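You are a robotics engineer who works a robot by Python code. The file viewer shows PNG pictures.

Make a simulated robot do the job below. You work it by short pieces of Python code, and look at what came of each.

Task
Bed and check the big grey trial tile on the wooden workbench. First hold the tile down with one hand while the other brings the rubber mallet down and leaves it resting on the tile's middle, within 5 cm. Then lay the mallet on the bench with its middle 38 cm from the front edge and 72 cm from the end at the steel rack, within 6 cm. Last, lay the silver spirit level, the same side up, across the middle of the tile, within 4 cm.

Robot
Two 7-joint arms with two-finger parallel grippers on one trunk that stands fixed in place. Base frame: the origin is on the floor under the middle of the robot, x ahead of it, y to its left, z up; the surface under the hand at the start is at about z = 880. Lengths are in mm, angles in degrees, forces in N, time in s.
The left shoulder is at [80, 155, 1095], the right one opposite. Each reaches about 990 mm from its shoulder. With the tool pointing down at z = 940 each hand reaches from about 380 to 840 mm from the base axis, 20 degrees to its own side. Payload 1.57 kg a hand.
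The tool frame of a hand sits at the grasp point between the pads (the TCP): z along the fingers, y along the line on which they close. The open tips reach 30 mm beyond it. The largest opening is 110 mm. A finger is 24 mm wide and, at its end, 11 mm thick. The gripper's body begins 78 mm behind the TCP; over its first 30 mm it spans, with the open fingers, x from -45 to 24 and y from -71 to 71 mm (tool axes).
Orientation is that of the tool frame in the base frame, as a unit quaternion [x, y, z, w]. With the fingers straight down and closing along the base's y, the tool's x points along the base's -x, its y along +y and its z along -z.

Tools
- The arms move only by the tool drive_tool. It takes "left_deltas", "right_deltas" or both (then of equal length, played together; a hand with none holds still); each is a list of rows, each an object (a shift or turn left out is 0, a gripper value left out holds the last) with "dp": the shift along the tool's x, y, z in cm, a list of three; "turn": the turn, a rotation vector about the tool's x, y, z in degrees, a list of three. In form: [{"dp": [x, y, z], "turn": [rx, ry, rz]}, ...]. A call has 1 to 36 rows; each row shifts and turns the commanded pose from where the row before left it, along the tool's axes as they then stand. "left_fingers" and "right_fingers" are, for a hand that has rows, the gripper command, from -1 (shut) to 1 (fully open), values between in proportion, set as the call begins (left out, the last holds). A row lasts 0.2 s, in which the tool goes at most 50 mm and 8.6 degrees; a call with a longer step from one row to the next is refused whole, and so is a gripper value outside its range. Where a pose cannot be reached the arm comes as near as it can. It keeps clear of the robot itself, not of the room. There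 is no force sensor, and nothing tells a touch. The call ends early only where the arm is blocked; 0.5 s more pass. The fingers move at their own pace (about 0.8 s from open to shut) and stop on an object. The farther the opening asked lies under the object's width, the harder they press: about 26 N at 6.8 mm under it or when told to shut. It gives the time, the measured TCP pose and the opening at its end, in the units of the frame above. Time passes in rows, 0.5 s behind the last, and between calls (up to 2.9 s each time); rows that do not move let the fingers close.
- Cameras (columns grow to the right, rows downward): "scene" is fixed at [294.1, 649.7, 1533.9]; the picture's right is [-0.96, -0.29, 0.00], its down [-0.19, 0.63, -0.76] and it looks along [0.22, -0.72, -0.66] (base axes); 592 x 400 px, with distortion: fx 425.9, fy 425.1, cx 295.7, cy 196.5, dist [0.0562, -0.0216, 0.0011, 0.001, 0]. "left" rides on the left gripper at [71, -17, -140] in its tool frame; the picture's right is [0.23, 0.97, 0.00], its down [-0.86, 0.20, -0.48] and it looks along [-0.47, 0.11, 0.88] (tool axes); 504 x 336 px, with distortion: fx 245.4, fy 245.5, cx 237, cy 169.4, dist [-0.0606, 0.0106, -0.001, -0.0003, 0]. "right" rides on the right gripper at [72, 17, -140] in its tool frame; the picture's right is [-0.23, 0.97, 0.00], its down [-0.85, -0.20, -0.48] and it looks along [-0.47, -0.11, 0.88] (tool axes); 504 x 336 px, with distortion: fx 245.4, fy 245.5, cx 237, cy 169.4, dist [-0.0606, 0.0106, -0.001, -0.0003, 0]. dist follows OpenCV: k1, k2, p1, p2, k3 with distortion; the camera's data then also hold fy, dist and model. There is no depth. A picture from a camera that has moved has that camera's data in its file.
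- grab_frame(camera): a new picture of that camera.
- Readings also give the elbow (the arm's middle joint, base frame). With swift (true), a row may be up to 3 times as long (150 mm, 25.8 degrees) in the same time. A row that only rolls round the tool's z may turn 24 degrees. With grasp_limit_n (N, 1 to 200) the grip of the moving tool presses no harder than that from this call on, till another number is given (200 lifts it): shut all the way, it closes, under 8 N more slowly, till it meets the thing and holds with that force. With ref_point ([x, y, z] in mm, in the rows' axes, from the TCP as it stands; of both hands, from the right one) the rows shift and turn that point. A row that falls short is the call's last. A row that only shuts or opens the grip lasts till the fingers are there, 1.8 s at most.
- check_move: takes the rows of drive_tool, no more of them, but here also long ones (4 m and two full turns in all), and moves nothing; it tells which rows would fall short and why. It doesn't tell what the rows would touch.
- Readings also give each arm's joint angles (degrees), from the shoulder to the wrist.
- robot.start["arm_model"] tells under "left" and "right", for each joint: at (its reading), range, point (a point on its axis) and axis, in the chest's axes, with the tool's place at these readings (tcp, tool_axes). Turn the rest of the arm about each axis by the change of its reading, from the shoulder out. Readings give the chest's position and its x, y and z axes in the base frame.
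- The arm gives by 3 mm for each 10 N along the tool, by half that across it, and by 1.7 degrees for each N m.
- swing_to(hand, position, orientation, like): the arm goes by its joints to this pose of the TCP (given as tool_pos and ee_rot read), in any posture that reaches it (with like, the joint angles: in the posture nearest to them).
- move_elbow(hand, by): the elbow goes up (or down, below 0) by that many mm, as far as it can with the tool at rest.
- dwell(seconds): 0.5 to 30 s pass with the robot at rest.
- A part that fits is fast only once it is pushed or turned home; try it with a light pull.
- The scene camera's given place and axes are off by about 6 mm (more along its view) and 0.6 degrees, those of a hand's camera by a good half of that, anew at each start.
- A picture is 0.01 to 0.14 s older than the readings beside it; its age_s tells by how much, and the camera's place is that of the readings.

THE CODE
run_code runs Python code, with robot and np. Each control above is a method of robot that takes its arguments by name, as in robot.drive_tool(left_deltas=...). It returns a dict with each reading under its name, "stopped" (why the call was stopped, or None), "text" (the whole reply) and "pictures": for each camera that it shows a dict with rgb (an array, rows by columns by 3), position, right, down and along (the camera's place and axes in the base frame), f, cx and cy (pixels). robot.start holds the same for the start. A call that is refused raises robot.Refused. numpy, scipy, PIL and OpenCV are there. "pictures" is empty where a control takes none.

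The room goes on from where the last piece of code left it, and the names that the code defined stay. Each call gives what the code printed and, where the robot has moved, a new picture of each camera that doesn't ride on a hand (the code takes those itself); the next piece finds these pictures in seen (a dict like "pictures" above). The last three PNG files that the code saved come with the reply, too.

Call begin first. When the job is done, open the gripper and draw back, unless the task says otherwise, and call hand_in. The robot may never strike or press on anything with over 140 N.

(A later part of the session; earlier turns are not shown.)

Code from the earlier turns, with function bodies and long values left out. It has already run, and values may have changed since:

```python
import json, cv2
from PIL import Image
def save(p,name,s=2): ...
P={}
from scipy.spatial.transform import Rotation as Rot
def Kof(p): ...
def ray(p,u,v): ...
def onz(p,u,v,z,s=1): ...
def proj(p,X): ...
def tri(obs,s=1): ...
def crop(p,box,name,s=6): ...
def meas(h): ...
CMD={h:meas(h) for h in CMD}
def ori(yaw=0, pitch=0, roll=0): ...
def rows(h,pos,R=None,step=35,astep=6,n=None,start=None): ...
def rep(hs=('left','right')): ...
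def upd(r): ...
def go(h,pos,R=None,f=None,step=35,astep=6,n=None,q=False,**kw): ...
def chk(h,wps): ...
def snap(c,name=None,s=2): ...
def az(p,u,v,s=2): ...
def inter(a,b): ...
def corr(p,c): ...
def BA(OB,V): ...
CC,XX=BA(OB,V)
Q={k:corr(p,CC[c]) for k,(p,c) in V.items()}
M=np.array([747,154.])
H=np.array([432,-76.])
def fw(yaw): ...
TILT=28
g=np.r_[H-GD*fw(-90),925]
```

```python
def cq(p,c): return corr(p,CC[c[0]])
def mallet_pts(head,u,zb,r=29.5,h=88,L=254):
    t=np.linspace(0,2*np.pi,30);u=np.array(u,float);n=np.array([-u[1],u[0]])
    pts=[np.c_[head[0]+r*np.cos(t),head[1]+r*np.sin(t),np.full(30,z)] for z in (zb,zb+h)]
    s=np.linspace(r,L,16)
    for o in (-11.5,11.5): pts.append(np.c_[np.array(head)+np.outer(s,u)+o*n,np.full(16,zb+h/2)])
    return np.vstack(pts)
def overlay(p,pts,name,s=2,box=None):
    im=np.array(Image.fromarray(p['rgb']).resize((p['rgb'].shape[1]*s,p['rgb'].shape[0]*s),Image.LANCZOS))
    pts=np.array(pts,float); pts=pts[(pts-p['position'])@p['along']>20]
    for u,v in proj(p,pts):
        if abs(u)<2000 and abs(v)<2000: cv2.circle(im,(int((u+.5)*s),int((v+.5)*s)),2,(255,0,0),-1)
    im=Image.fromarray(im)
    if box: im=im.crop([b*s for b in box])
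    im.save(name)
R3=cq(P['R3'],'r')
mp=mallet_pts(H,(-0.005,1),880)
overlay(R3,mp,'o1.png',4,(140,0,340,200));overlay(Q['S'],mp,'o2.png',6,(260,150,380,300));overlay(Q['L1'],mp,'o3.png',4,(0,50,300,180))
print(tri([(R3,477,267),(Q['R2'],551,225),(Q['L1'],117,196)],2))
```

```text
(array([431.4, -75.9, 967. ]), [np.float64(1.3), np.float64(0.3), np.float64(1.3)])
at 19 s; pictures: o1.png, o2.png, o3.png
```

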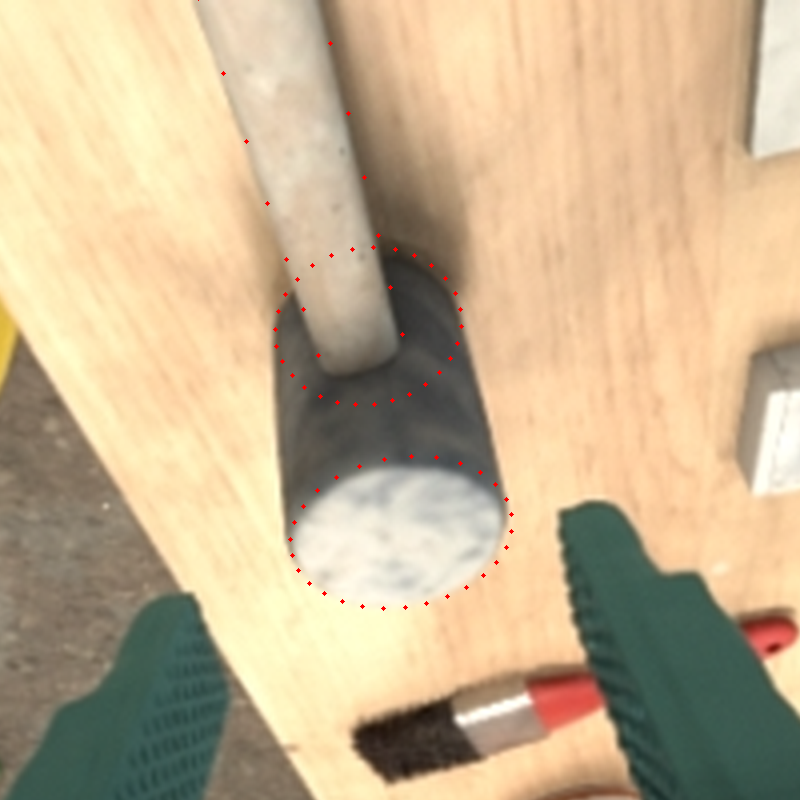

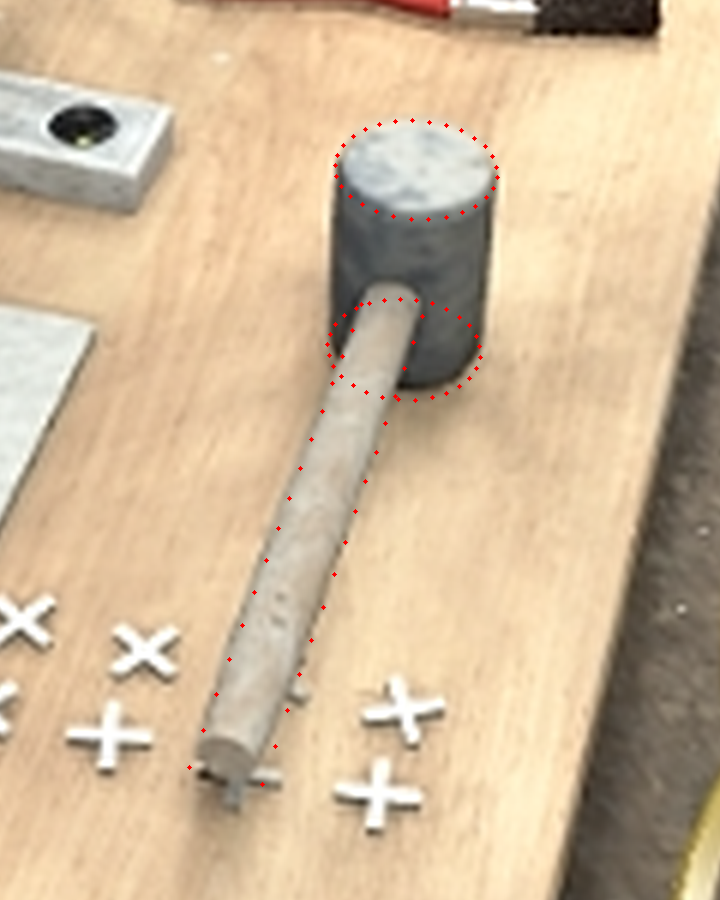

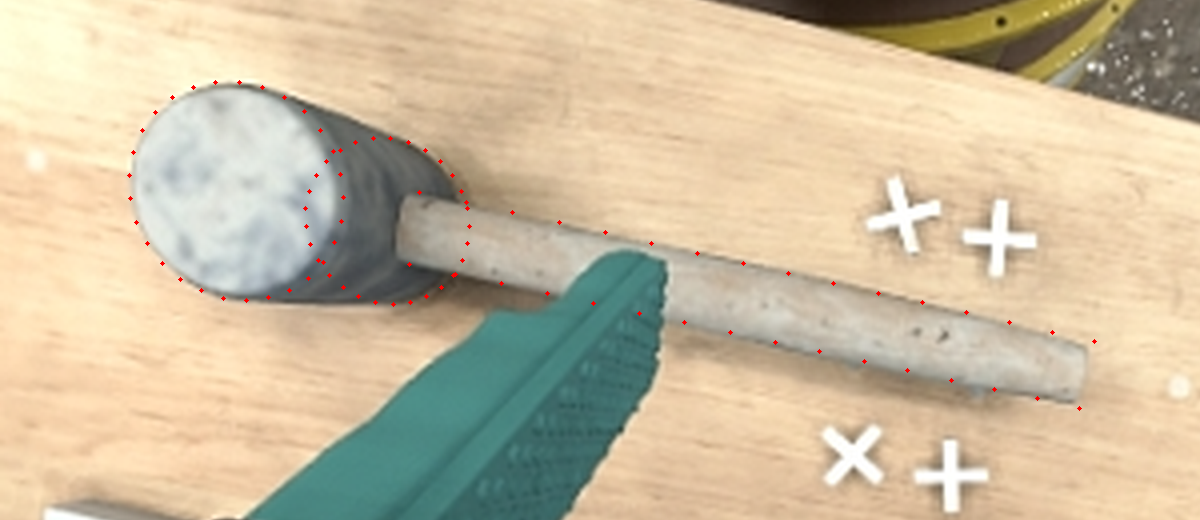

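```python
g=np.array([432,-21,923.])
go('right',g+[0,8,45],step=25)
go('right',g,step=12)
snap('right','R4')
```

```text
STOPPED stopped in row 4 (right hand): the arm was blocked; the commanded pose is now the measured one time_s: 20.9
left_tool_pos: [621.0, 279.2, 919.3]
left_ee_rot: [-0.001, 1.0, 0.0, 0.0]
left_gripper_width: 0.0
left_joint angles: [9.8, 36.7, -2.8, 95.5, -10.1, 46.2, -5.1]
left_elbow: [340.9, 249.3, 1374.1]
right_tool_pos: [431.9, -8.7, 999.7]
right_ee_rot: [0.678, 0.69, -0.195, 0.16]
right_gripper_width: 65.8
right_joint angles: [-40.7, 27.4, -3.4, 115.8, -28.8, 66.9, 145.1]
right_elbow: [245.7, -70.5, 1444.7]
right joints allow a turn about the tool's z of: [70.0, -360.0]
chest position: [83.0, 0.5, 1095.6]
chest axes: [[1.0, -0.0001, -0.0031], [0.0001, 1.0, -0.0007], [0.0031, 0.0007, 1.0]]
stopped in row 4 (right hand): the arm was blocked; the commanded pose is now the measured one
right pos [431.9  -8.7 999.7] err [-0.1  4.3 31.7] rot err [-1.1  3.   0.3] w 65.8 elb [245.7, -70.5, 1444.7] j [-40.7, 27.4, -3.4, 115.8, -28.8, 66.9, 145.1]
Traceback (most recent call last):
  File "code13", line 3, in <module>
    go('right',g+[0,8,45],step=25)
    ~~^^^^^^^^^^^^^^^^^^^^^^^^^^^^
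  File "code3", line 34, in go
    if r['stopped']: raise RuntimeError('stopped')
                     ^^^^^^^^^^^^^^^^^^^^^^^^^^^^^
RuntimeError: stopped
at 21 s; pictures: scene
```

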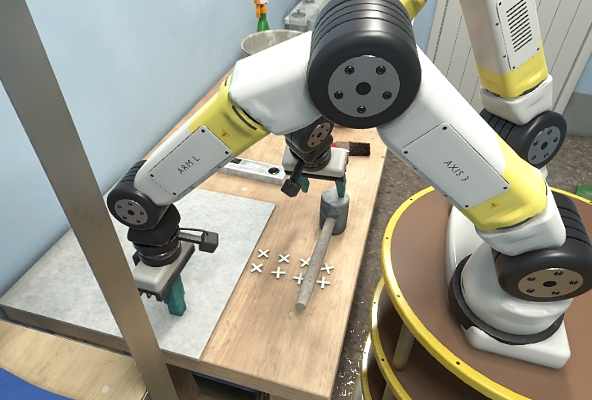

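```python
CMD['right']=meas('right')
p=snap('right','R4'); s=snap('scene','S4'); crop(s,(250,130,390,330),'c1.png',5)
print(p['position'])
```

```text
[ 452.4  121.2 1087.7]
at 21 s; pictures: R4.png, S4.png, c1.png
```

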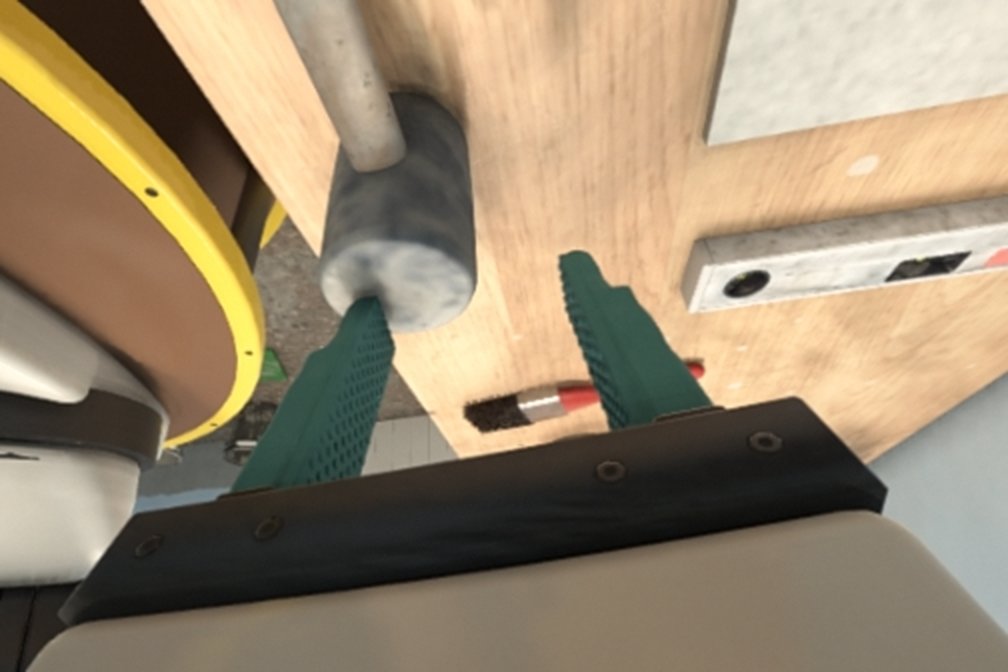

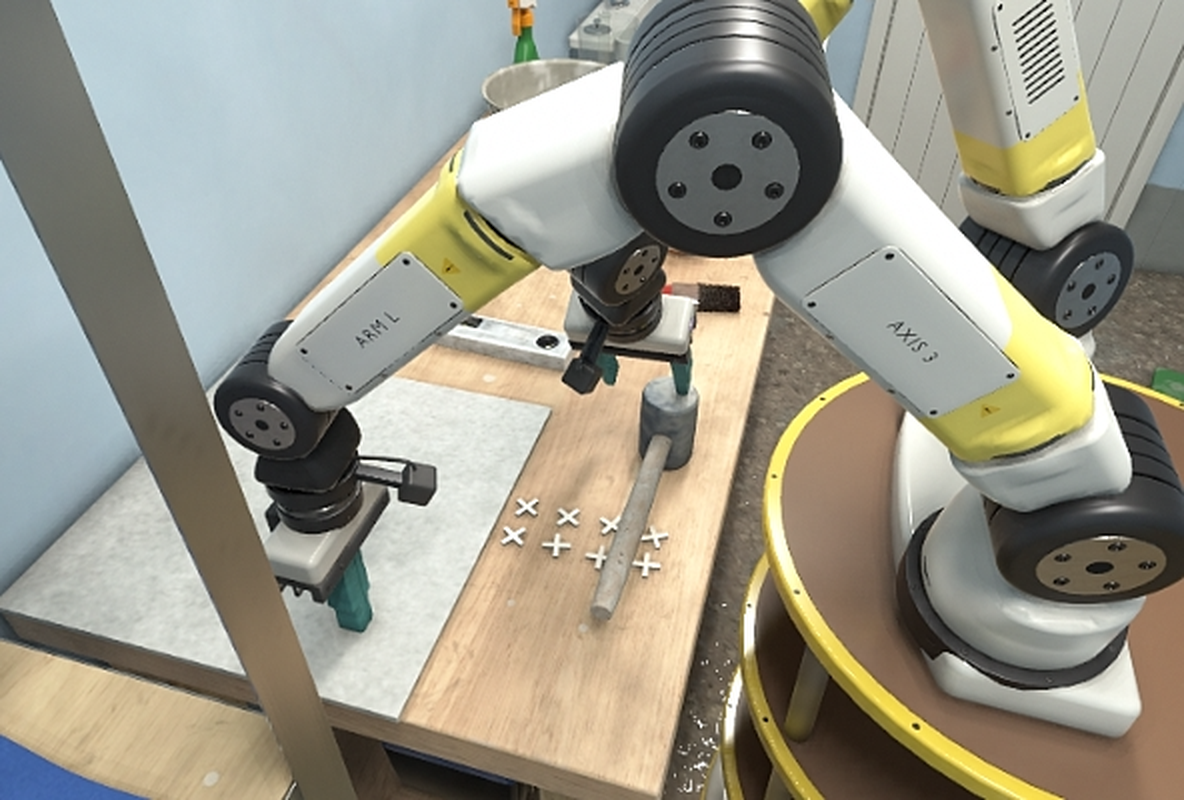

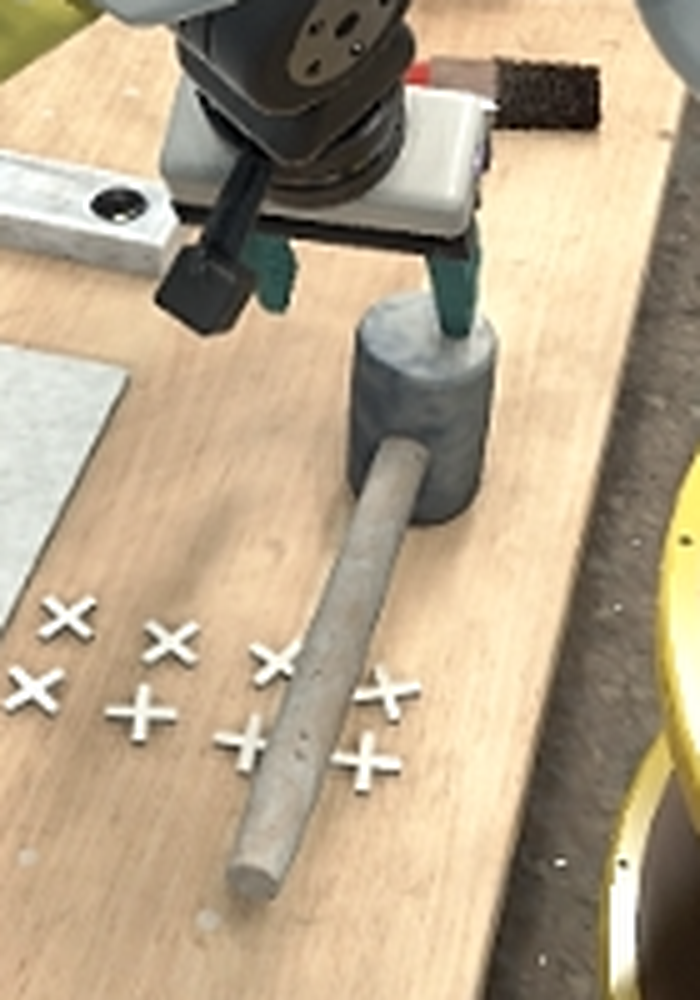

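```python
go('right',(420,30,1050),ori(-90,TILT),step=15)
rep(['left'])
p=cq(snap('right','R5'),'r'); s=cq(snap('scene','S5'),'s')
H2=onz(cq(P['R4'],'r'),397,283,967.5,2);print(H2,onz(s,669,393,967.5,2),onz(s,601,612,926,2))
e=onz(s,601,612,926,2)[:2]; u=(e-H2[:2])/np.linalg.norm(e-H2[:2]);print(u*100)
mp=mallet_pts(H2[:2],u,880)
overlay(p,mp,'o1.png',2);overlay(s,mp,'o2.png',5,(260,150,380,330))
```

```text
right pos [ 417.6   28.2 1050.4] err [-2.4 -1.8  0.4] rot err [ 0.3 -0.8 -0.1] w 66.0 elb [215.9, -76.9, 1456.1] j [-45.4, 23.2, -1.8, 112.5, -26.9, 72.9, 148.4]
left pos [619.6 278.8 918.9] err [-0.4 -1.2  7.9] rot err [0.  0.  0.1] w 0.0 elb [339.1, 249.6, 1374.6] j [9.8, 36.6, -2.8, 95.6, -10.1, 46.2, -5.1]
[403.5 -14.3 967.5] [407.3 -18.  967.5] [409.2 233.5 926. ]
[  2.3 100. ]
at 23 s; pictures: scene, S5.png, o1.png, o2.png
```

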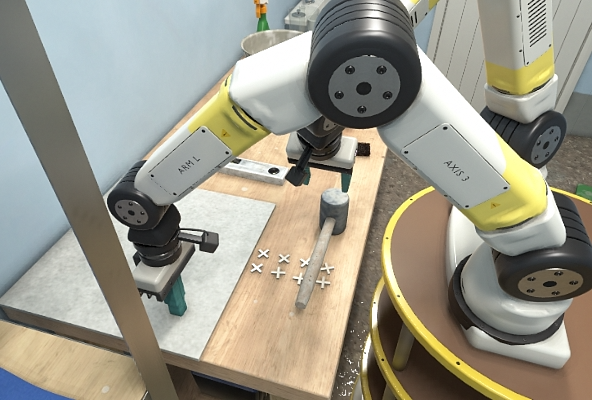

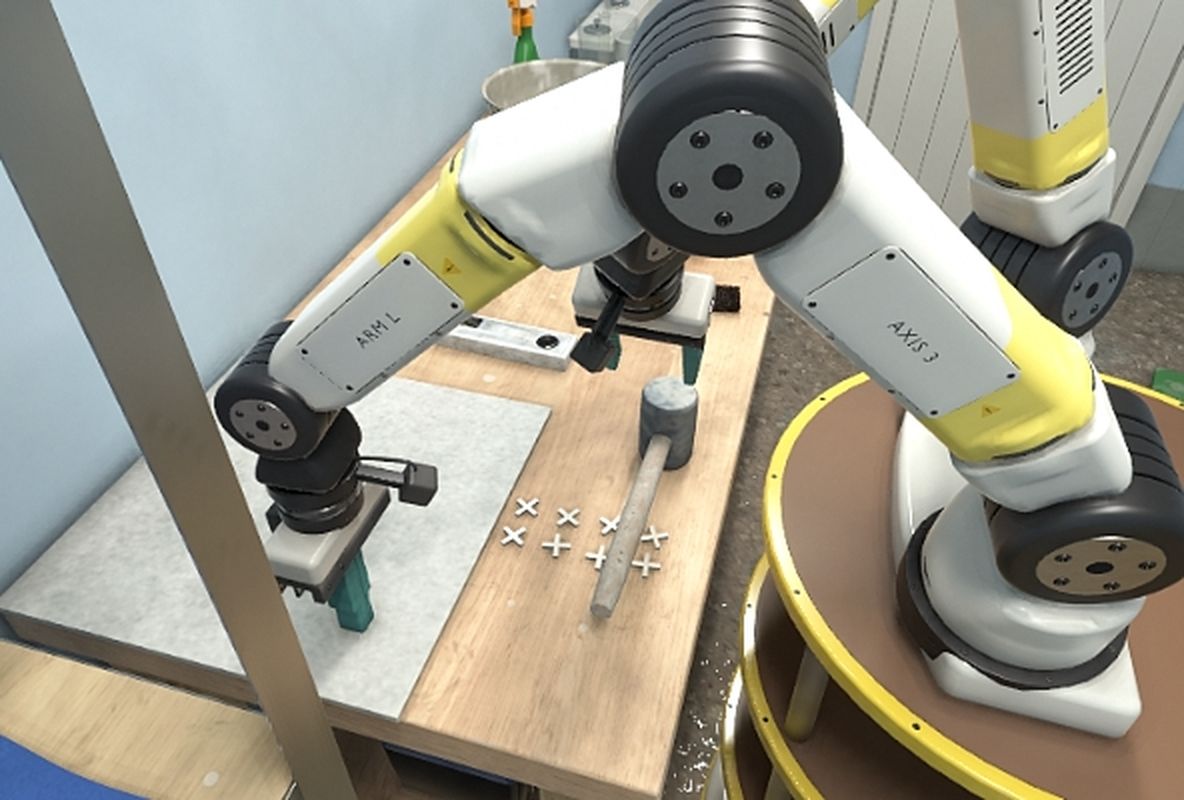

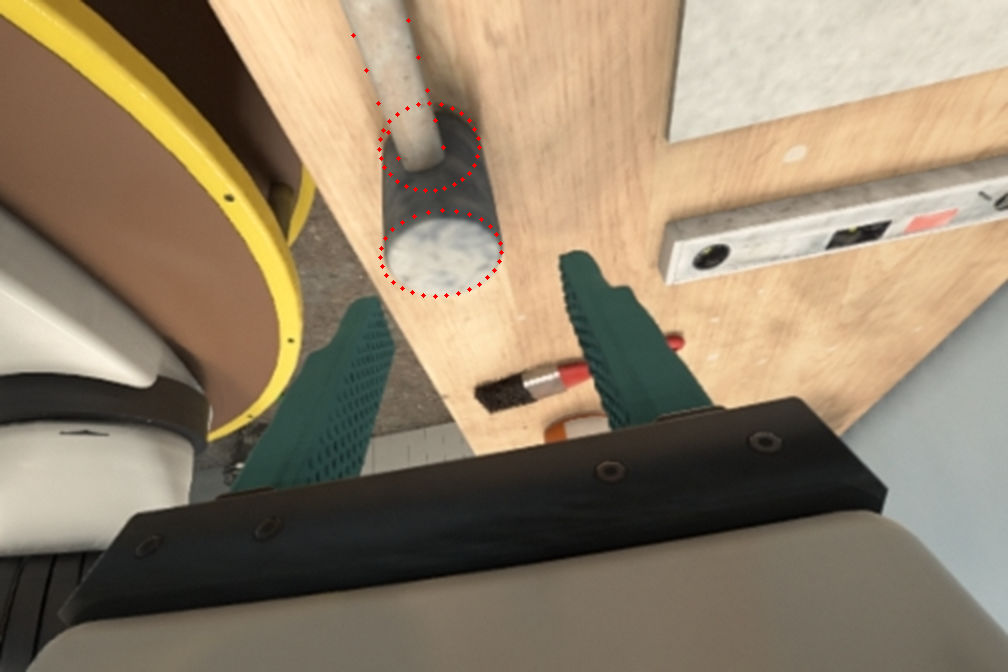

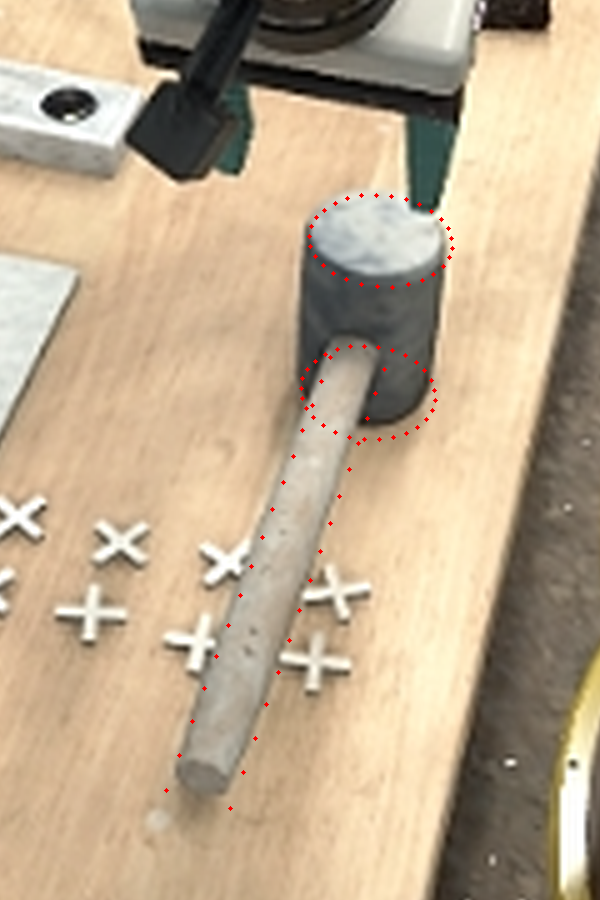

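```python
CMD['left']=meas('left')
go('left',(620,280,928),ori(0,0),n=2)
for z in [921,917,914,912]: go('left',(620,280,z),n=1)
H=np.array([405,-16.]); g=np.array([405.5,39,923.])
chk('right',[(g+[0,10,90],ori(-90,TILT)),(g,ori(-90,TILT))])
go('right',g+[0,15,92],ori(-90,TILT),step=15)
p=cq(snap('right','R5'),'r')
overlay(p,mallet_pts(H,(0.015,1),880),'o1.png',2)
```

```text
left pos [622.  282.4 926.2] err [ 2.   2.4 -1.8] rot err [0.  0.  0.1] w 0.0 elb [337.5, 246.6, 1378.3] j [9.8, 35.9, -2.7, 95.1, -10.0, 47.4, -5.4]
left pos [621.3 281.4 919.3] err [ 1.3  1.4 -1.7] rot err [0.  0.  0.1] w 0.0 elb [339.6, 247.7, 1380.2] j [9.9, 36.5, -2.8, 95.4, -10.1, 46.4, -5.3]
left pos [621.2 282.5 918.2] err [1.2 2.5 1.2] rot err [ 0.  -0.2  0. ] w 0.0 elb [339.6, 247.7, 1380.2] j [9.9, 36.6, -2.8, 95.5, -10.1, 46.0, -5.3]
left pos [621.2 282.5 918.2] err [1.2 2.5 4.2] rot err [0.1 0.  0.1] w 0.0 elb [342.5, 248.7, 1376.3] j [9.9, 36.8, -2.8, 95.3, -10.1, 46.3, -5.4]
left pos [621.2 282.5 918.2] err [1.2 2.5 6.2] rot err [ 0.1 -0.1  0.1] w 0.0 elb [343.1, 246.9, 1374.2] j [9.9, 36.8, -2.8, 95.3, -10.1, 46.3, -5.3]
every row is in reach
right pos [ 403.9   53.4 1016.6] err [-1.6 -0.6  1.6] rot err [ 0.3 -0.8 -0.1] w 66.0 elb [223.3, -50.8, 1445.7] j [-47.6, 27.4, -1.1, 113.6, -26.4, 69.3, 152.8]
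at 27 s; pictures: scene, R5.png, o1.png
```

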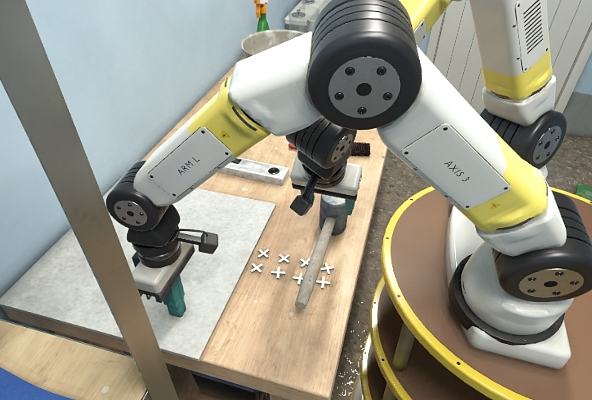

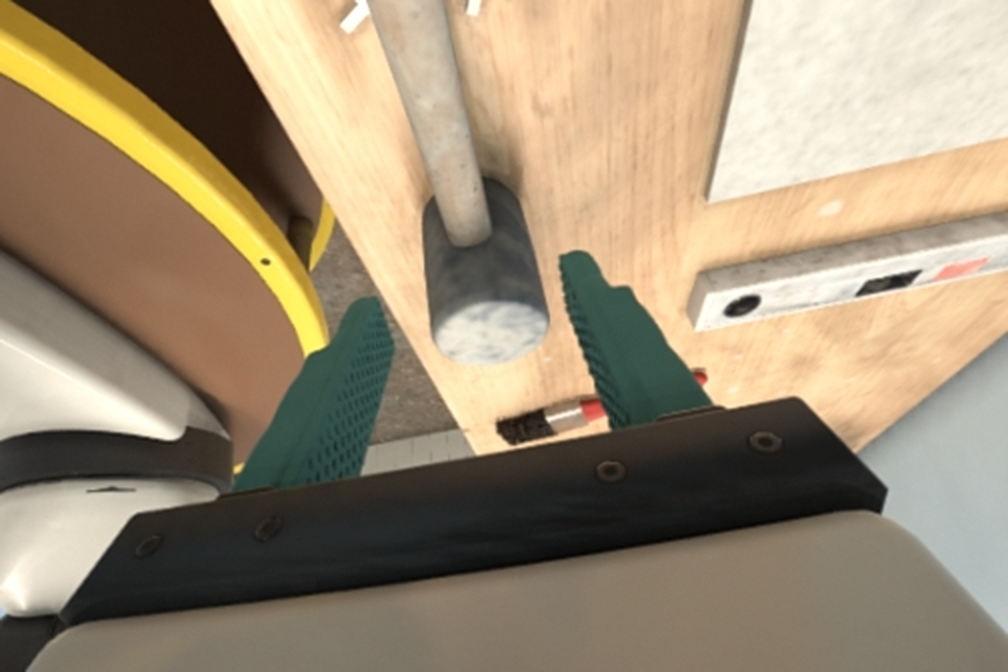

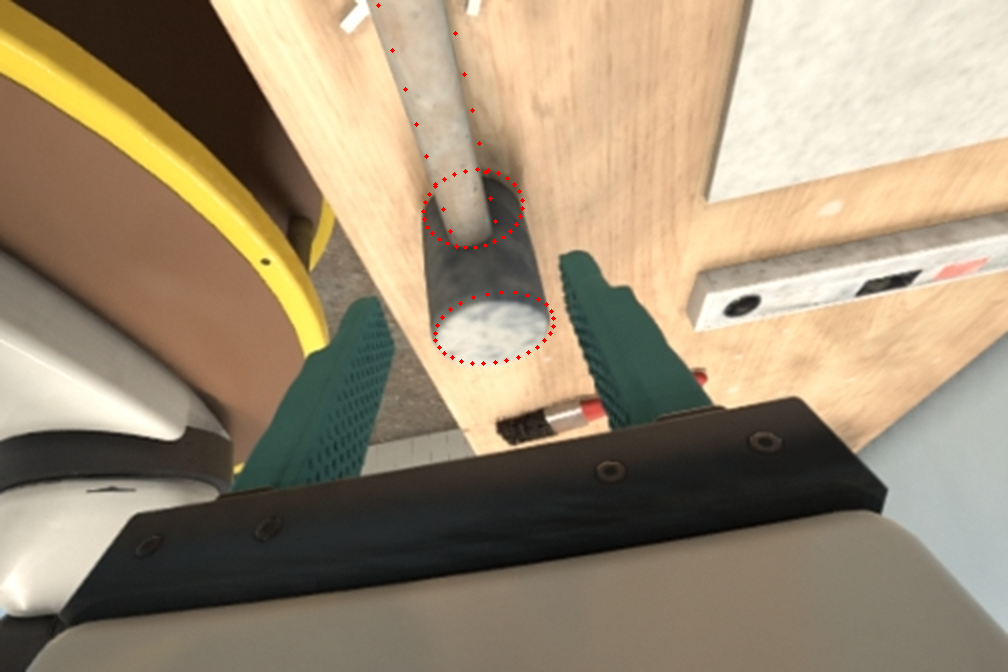

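```python
H=np.array([404.5,-18.]); g=np.array([405.5,37,923.])
go('right',g+[0,12,45],step=12)
snap('right','R4')
go('right',g,step=10)
p=cq(snap('right','R5'),'r')
overlay(p,mallet_pts(H,(0.015,1),880),'o1.png',2)
```

```text
right pos [403.4  46.7 970.5] err [-2.1 -2.3  2.5] rot err [ 0.3 -0.8 -0.1] w 66.0 elb [243.7, -35.4, 1434.4] j [-47.4, 31.6, -2.1, 116.4, -27.8, 62.5, 155.2]
right pos [405.1  37.1 926. ] err [-0.4  0.1  3. ] rot err [ 0.3 -0.8 -0.1] w 66.0 elb [262.2, -14.1, 1417.0] j [-46.9, 35.7, -3.7, 119.1, -29.9, 55.6, 157.3]
at 29 s; pictures: scene, R4.png, R5.png, o1.png
```

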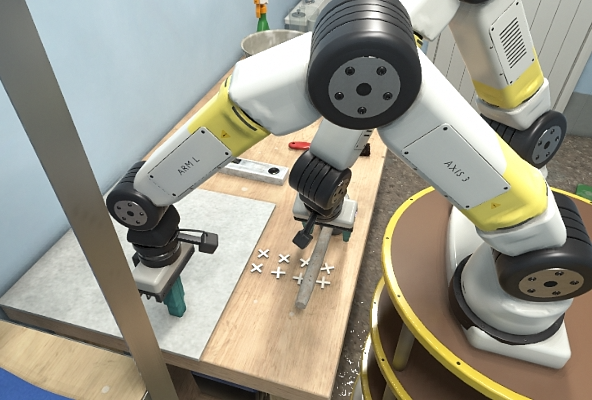

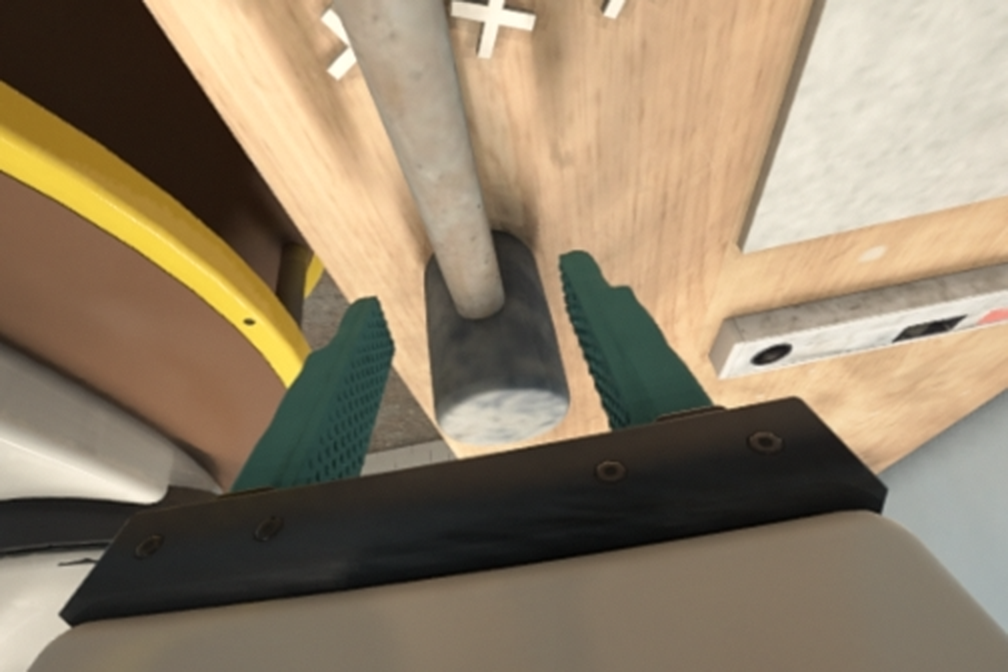

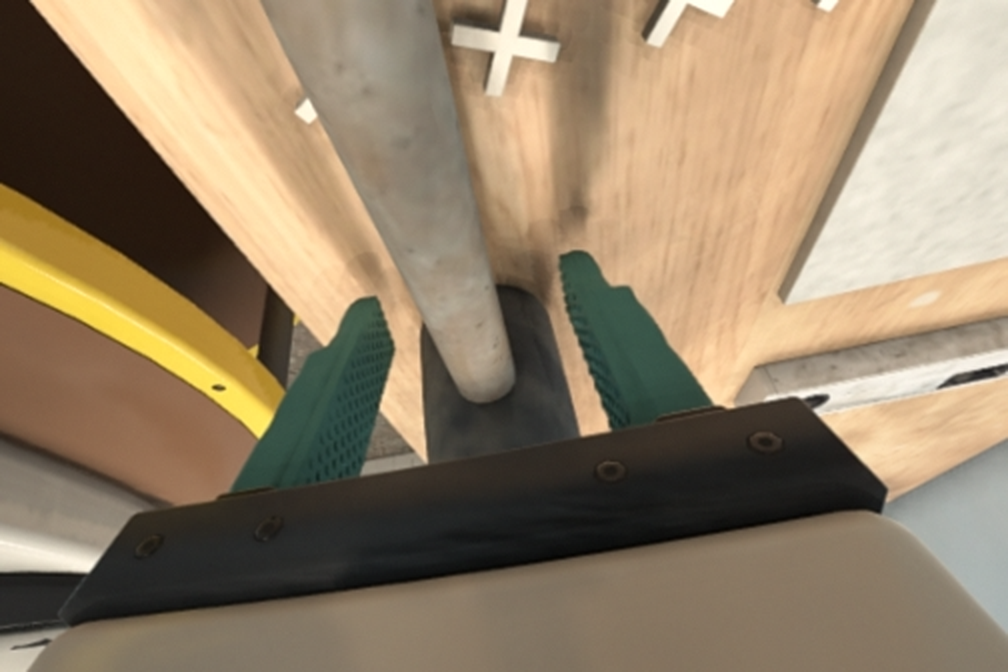

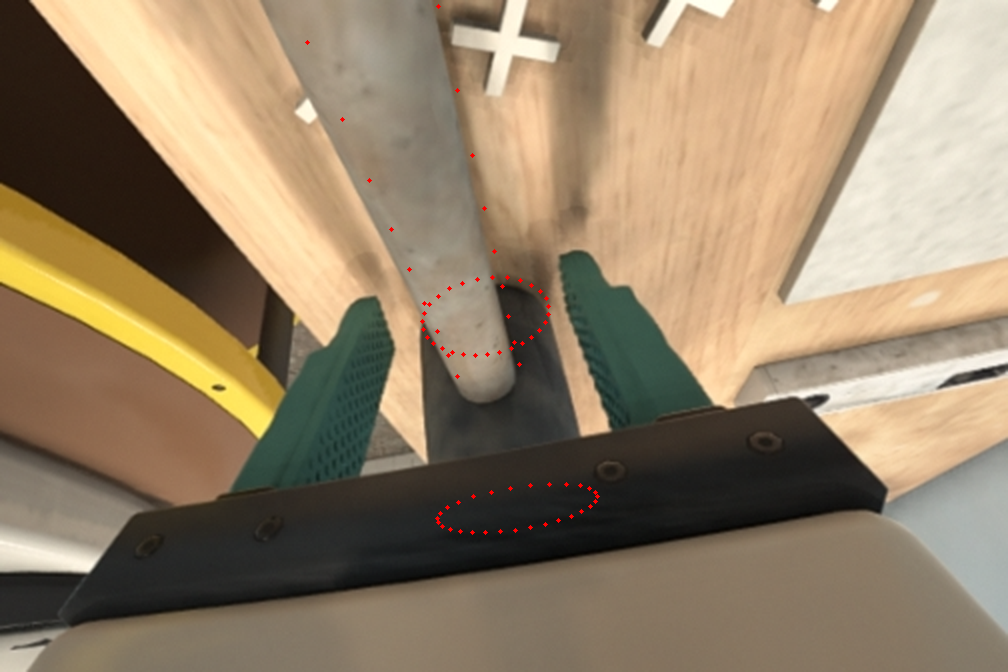

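```python
def grip(h,f,n=6,**kw):
    r=robot.drive_tool(**{h+'_deltas':[{'dp':[0,0,0]}]*n,h+'_fingers':f},**kw); upd(r); rep([h])
    if r['stopped']: raise RuntimeError('stopped')
g=np.array([405.5,36,921.5])
go('right',g,n=1)
grip('right',-1)
G0=meas('right'); snap('right','G0')
go('right',g+[0,0,40],step=10)
snap('right','G1'); s=snap('scene','S6'); crop(s,(250,130,390,330),'c1.png',5)
```

```text
right pos [405.2  36.4 924.6] err [-0.3  0.4  3.1] rot err [ 0.3 -0.8 -0.1] w 66.0 elb [262.2, -14.1, 1417.0] j [-46.9, 35.9, -3.8, 119.2, -30.0, 55.4, 157.4]
right pos [405.6  35.2 924.3] err [ 0.1 -0.8  2.8] rot err [ 0.2 -1.1  0.1] w 21.2 elb [261.4, -14.0, 1418.1] j [-47.1, 35.8, -4.0, 119.3, -30.2, 55.3, 157.7]
right pos [405.2  37.4 962.7] err [-0.3  1.4  1.2] rot err [ 0.2 -0.7 -0.1] w 21.2 elb [242.5, -38.8, 1433.0] j [-46.0, 31.4, -1.8, 117.8, -29.1, 61.2, 155.5]
at 33 s; pictures: scene, G1.png, S6.png, c1.png
```

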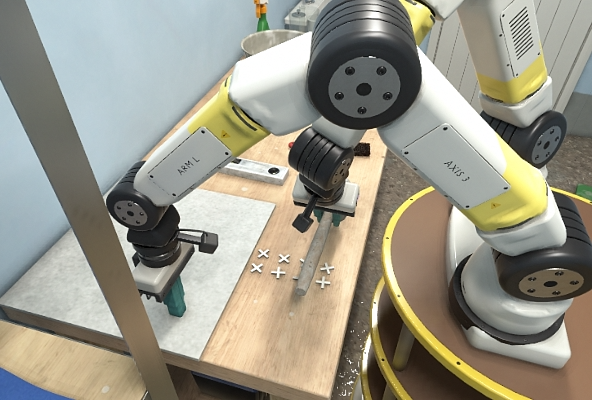

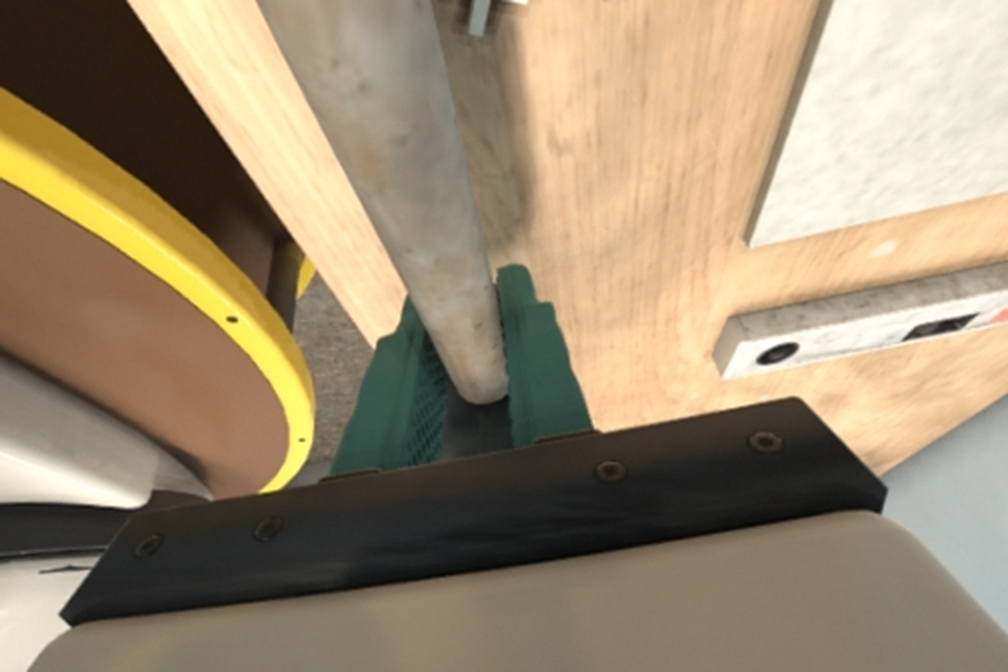

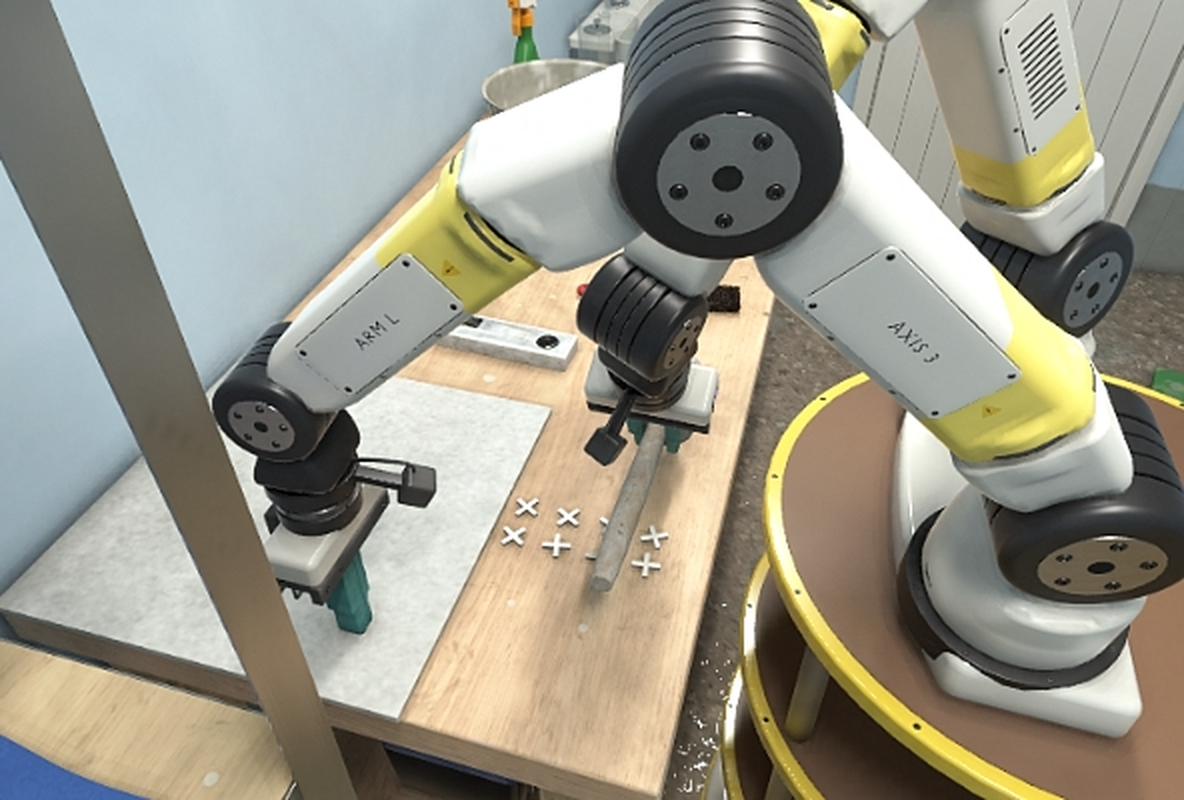

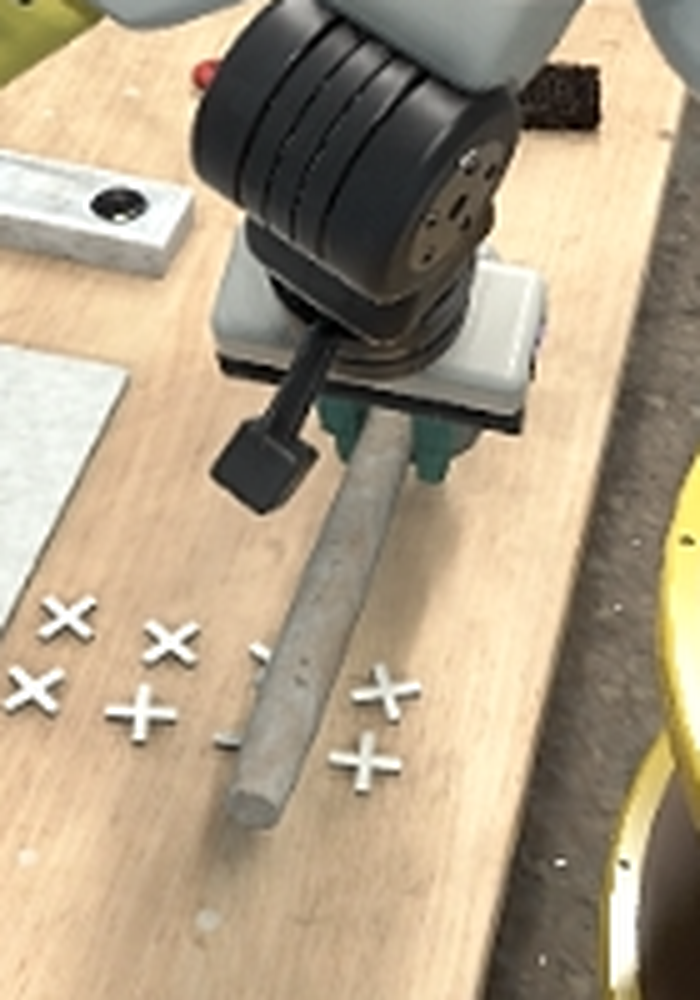

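```python
go('right',(420,25,1000),step=15)
go('left',(620,280,940),n=3)
go('left',(600,295,940),ori(-45,0))
go('left',(600,295,922),n=3)
for z in [918,915,912]: go('left',(600,295,z),n=1)
GD=54; Y=45
p1=np.r_[M+(15-GD)*fw(Y),932]; p2=np.r_[M+(112-GD)*fw(Y),932]
W=[((500,0,1000),ori(-70,TILT)),((580,10,1000),ori(-20,TILT)),((660,70,1000),ori(30,TILT)),(np.r_[p1[:2],1000],ori(Y,TILT))]
chk('right',W+[(p1,ori(Y,TILT)),(p2,ori(Y,TILT))])
snap('left')
```

```text
right pos [ 417.9   24.6 1002. ] err [-2.1 -0.4  2. ] rot err [ 0.2 -0.7 -0.1] w 21.2 elb [234.8, -57.2, 1445.7] j [-44.7, 27.4, -2.3, 116.0, -28.5, 65.8, 151.3]
left pos [622.  281.5 937.4] err [ 2.   1.5 -2.6] rot err [ 0.1 -0.1  0.1] w 0.0 elb [331.1, 246.8, 1383.3] j [9.7, 34.9, -2.7, 94.9, -9.9, 48.5, -5.5]
left pos [602.1 295.7 936.2] err [ 2.1  0.7 -3.8] rot err [ 0.1  0.1 -0.2] w 0.0 elb [315.2, 278.7, 1388.0] j [19.1, 33.1, 7.8, 98.2, -18.0, 48.1, -45.8]
left pos [600.7 297.  920.5] err [ 0.7  2.  -1.5] rot err [ 0.   0.1 -0. ] w 0.0 elb [323.1, 280.3, 1381.2] j [19.1, 34.5, 7.3, 98.8, -18.5, 46.1, -45.4]
left pos [601.5 297.3 917.9] err [ 1.5  2.3 -0.1] rot err [ 0.   0.1 -0. ] w 0.0 elb [321.1, 279.8, 1379.0] j [19.2, 34.8, 7.3, 98.8, -18.5, 45.8, -45.4]
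left pos [601.4 297.3 917.9] err [1.4 2.3 2.9] rot err [ 0.  0. -0.] w 0.0 elb [321.3, 281.3, 1380.3] j [19.2, 34.8, 7.3, 98.8, -18.5, 45.7, -45.4]
left pos [601.4 297.3 917.9] err [1.4 2.3 5.9] rot err [ 0.1  0.1 -0. ] w 0.0 elb [323.2, 281.2, 1378.4] j [19.2, 34.9, 7.3, 98.7, -18.5, 45.8, -45.4]
every row is in reach
at 40 s; pictures: scene, left.png
```

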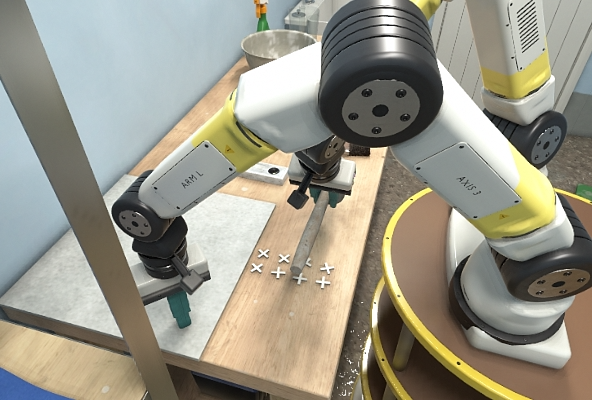

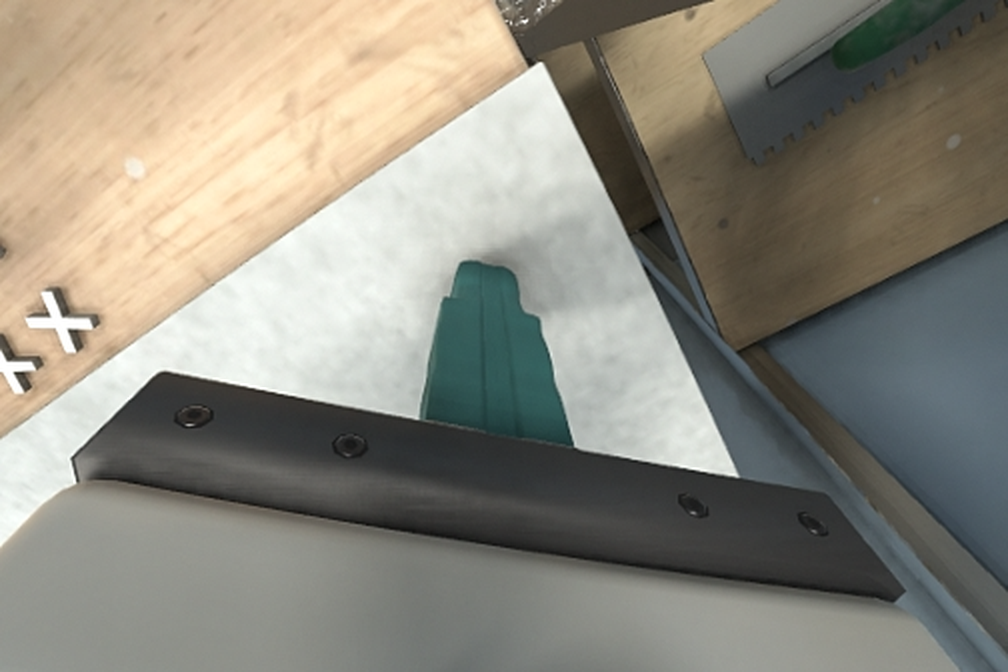

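```python
def path(h,W,step=25,astep=5,**kw):
    st=CMD[h]; al=[]
    for pos,R in W:
        rw,st=rows(h,pos,R,step,astep,start=st); al+=rw
    for i in range(0,len(al),36):
        r=robot.drive_tool(**{h+'_deltas':al[i:i+36]},**kw); upd(r)
        if r['stopped']: raise RuntimeError('stopped')
    CMD[h]=st; rep()
path('right',W)
snap('right'); s=snap('scene')
```

```text
left pos [601.6 297.2 917.9] err [1.6 2.2 5.9] rot err [ 0.1  0.1 -0. ] w 0.0 elb [320.3, 284.3, 1377.4] j [19.2, 34.8, 7.3, 98.8, -18.5, 45.8, -45.5]
right pos [ 720.3  122.2 1008.4] err [ 0.9 -4.2  8.4] rot err [ 0.2 -0.7 -0.4] w 21.2 elb [387.7, -183.4, 1336.1] j [2.9, 47.4, 39.4, 84.7, -43.0, 37.5, 4.7]
at 46 s; pictures: scene, right.png, scene.png
```

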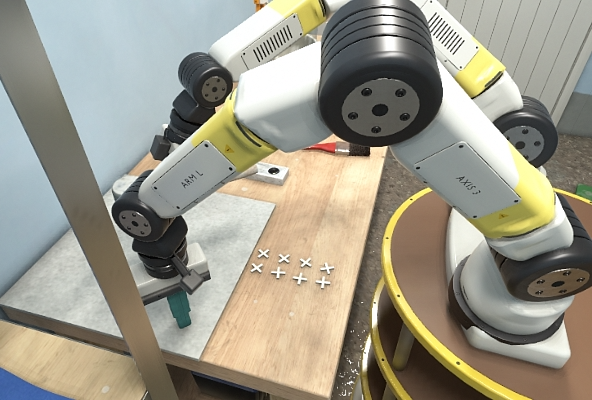

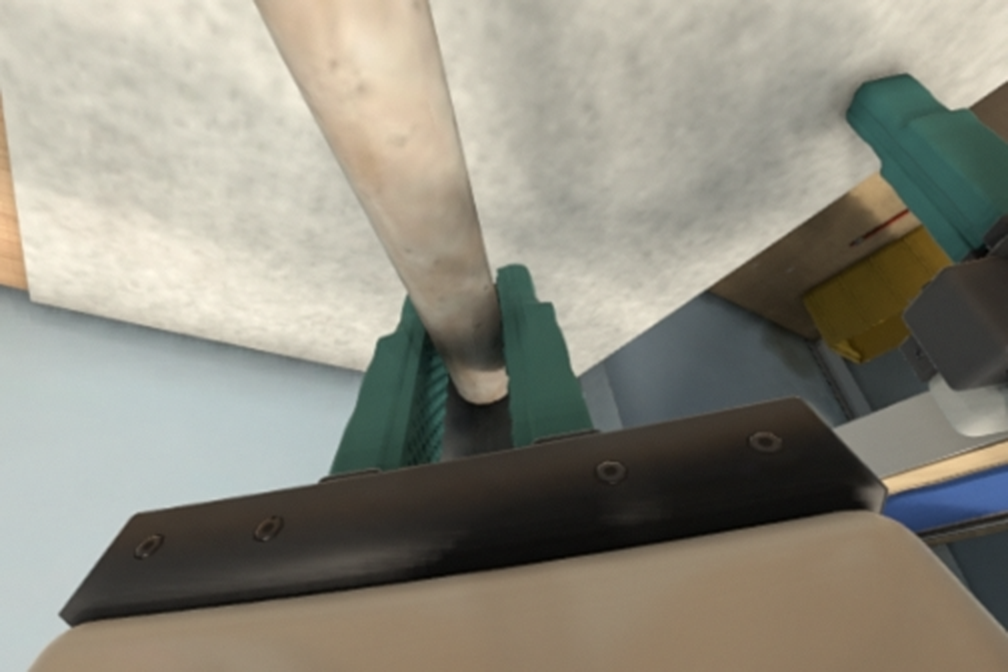

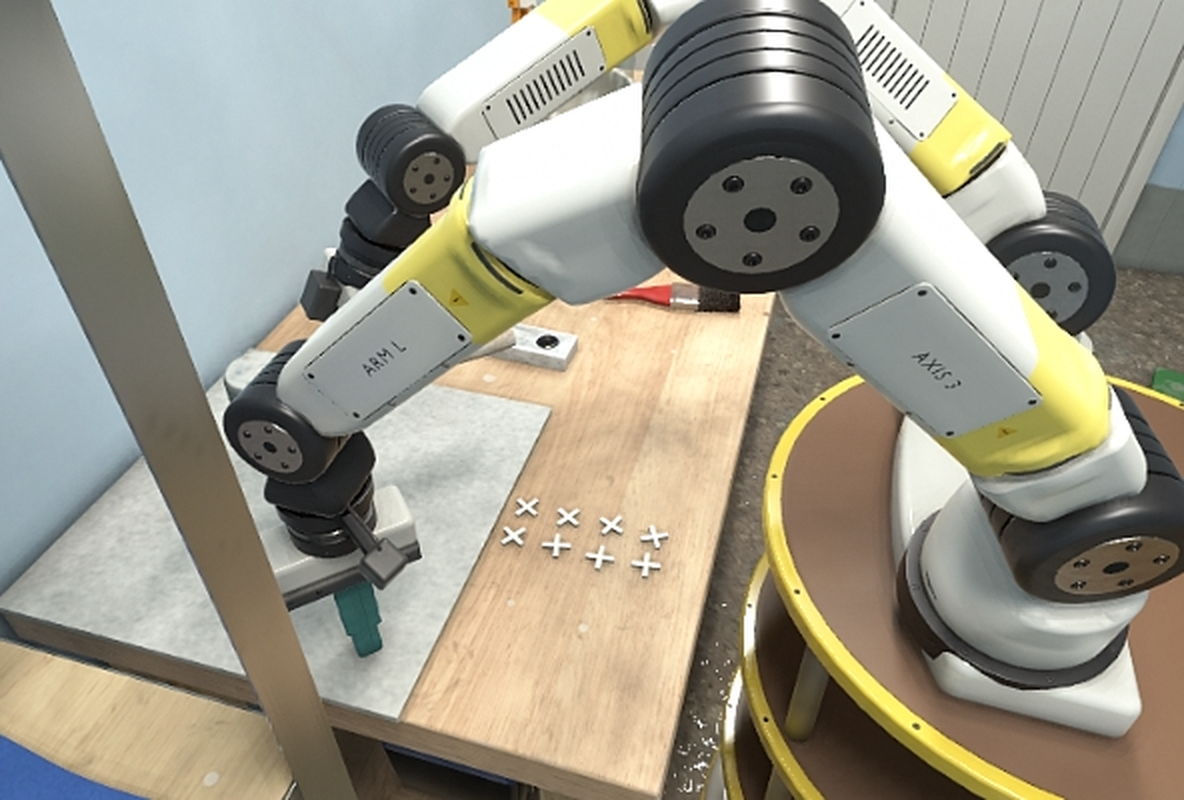

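```python
def oriM(y): return Rot.from_euler('z',y+90,degrees=True)*G0[1]
CMD['right']=meas('right')
go('right',p1+[0,0,20],oriM(Y),step=15)
for dz in [6,2,-1,-3]: go('right',p1+[0,0,dz],n=2)
snap('right')
```

```text
right pos [717.3 127.2 951.5] err [-2.1  0.8 -0.5] rot err [ 0.2 -0.3 -0. ] w 21.2 elb [409.2, -177.9, 1311.8] j [2.0, 51.7, 36.4, 85.8, -44.4, 32.7, 5.4]
right pos [718.  127.2 935.4] err [-1.4  0.8 -2.6] rot err [ 0.  -0.   0.3] w 21.2 elb [411.4, -175.1, 1308.1] j [1.9, 52.9, 35.6, 85.9, -44.9, 31.7, 5.1]
right pos [717.8 126.6 933. ] err [-1.6  0.2 -1. ] rot err [ 0.  -0.   0.3] w 21.2 elb [412.7, -176.4, 1304.9] j [1.7, 53.1, 35.3, 86.2, -45.1, 31.1, 5.4]
right pos [717.9 126.6 932.8] err [-1.5  0.2  1.8] rot err [ 0.3 -0.   0.4] w 21.2 elb [413.6, -173.8, 1302.9] j [1.8, 53.2, 35.3, 86.2, -45.1, 30.9, 5.3]
right pos [717.8 126.6 932.8] err [-1.6  0.2  3.8] rot err [ 0.1 -0.2  0.2] w 21.2 elb [413.6, -173.8, 1302.9] j [1.8, 53.2, 35.2, 86.2, -45.2, 30.7, 5.4]
at 50 s; pictures: scene, right.png
```

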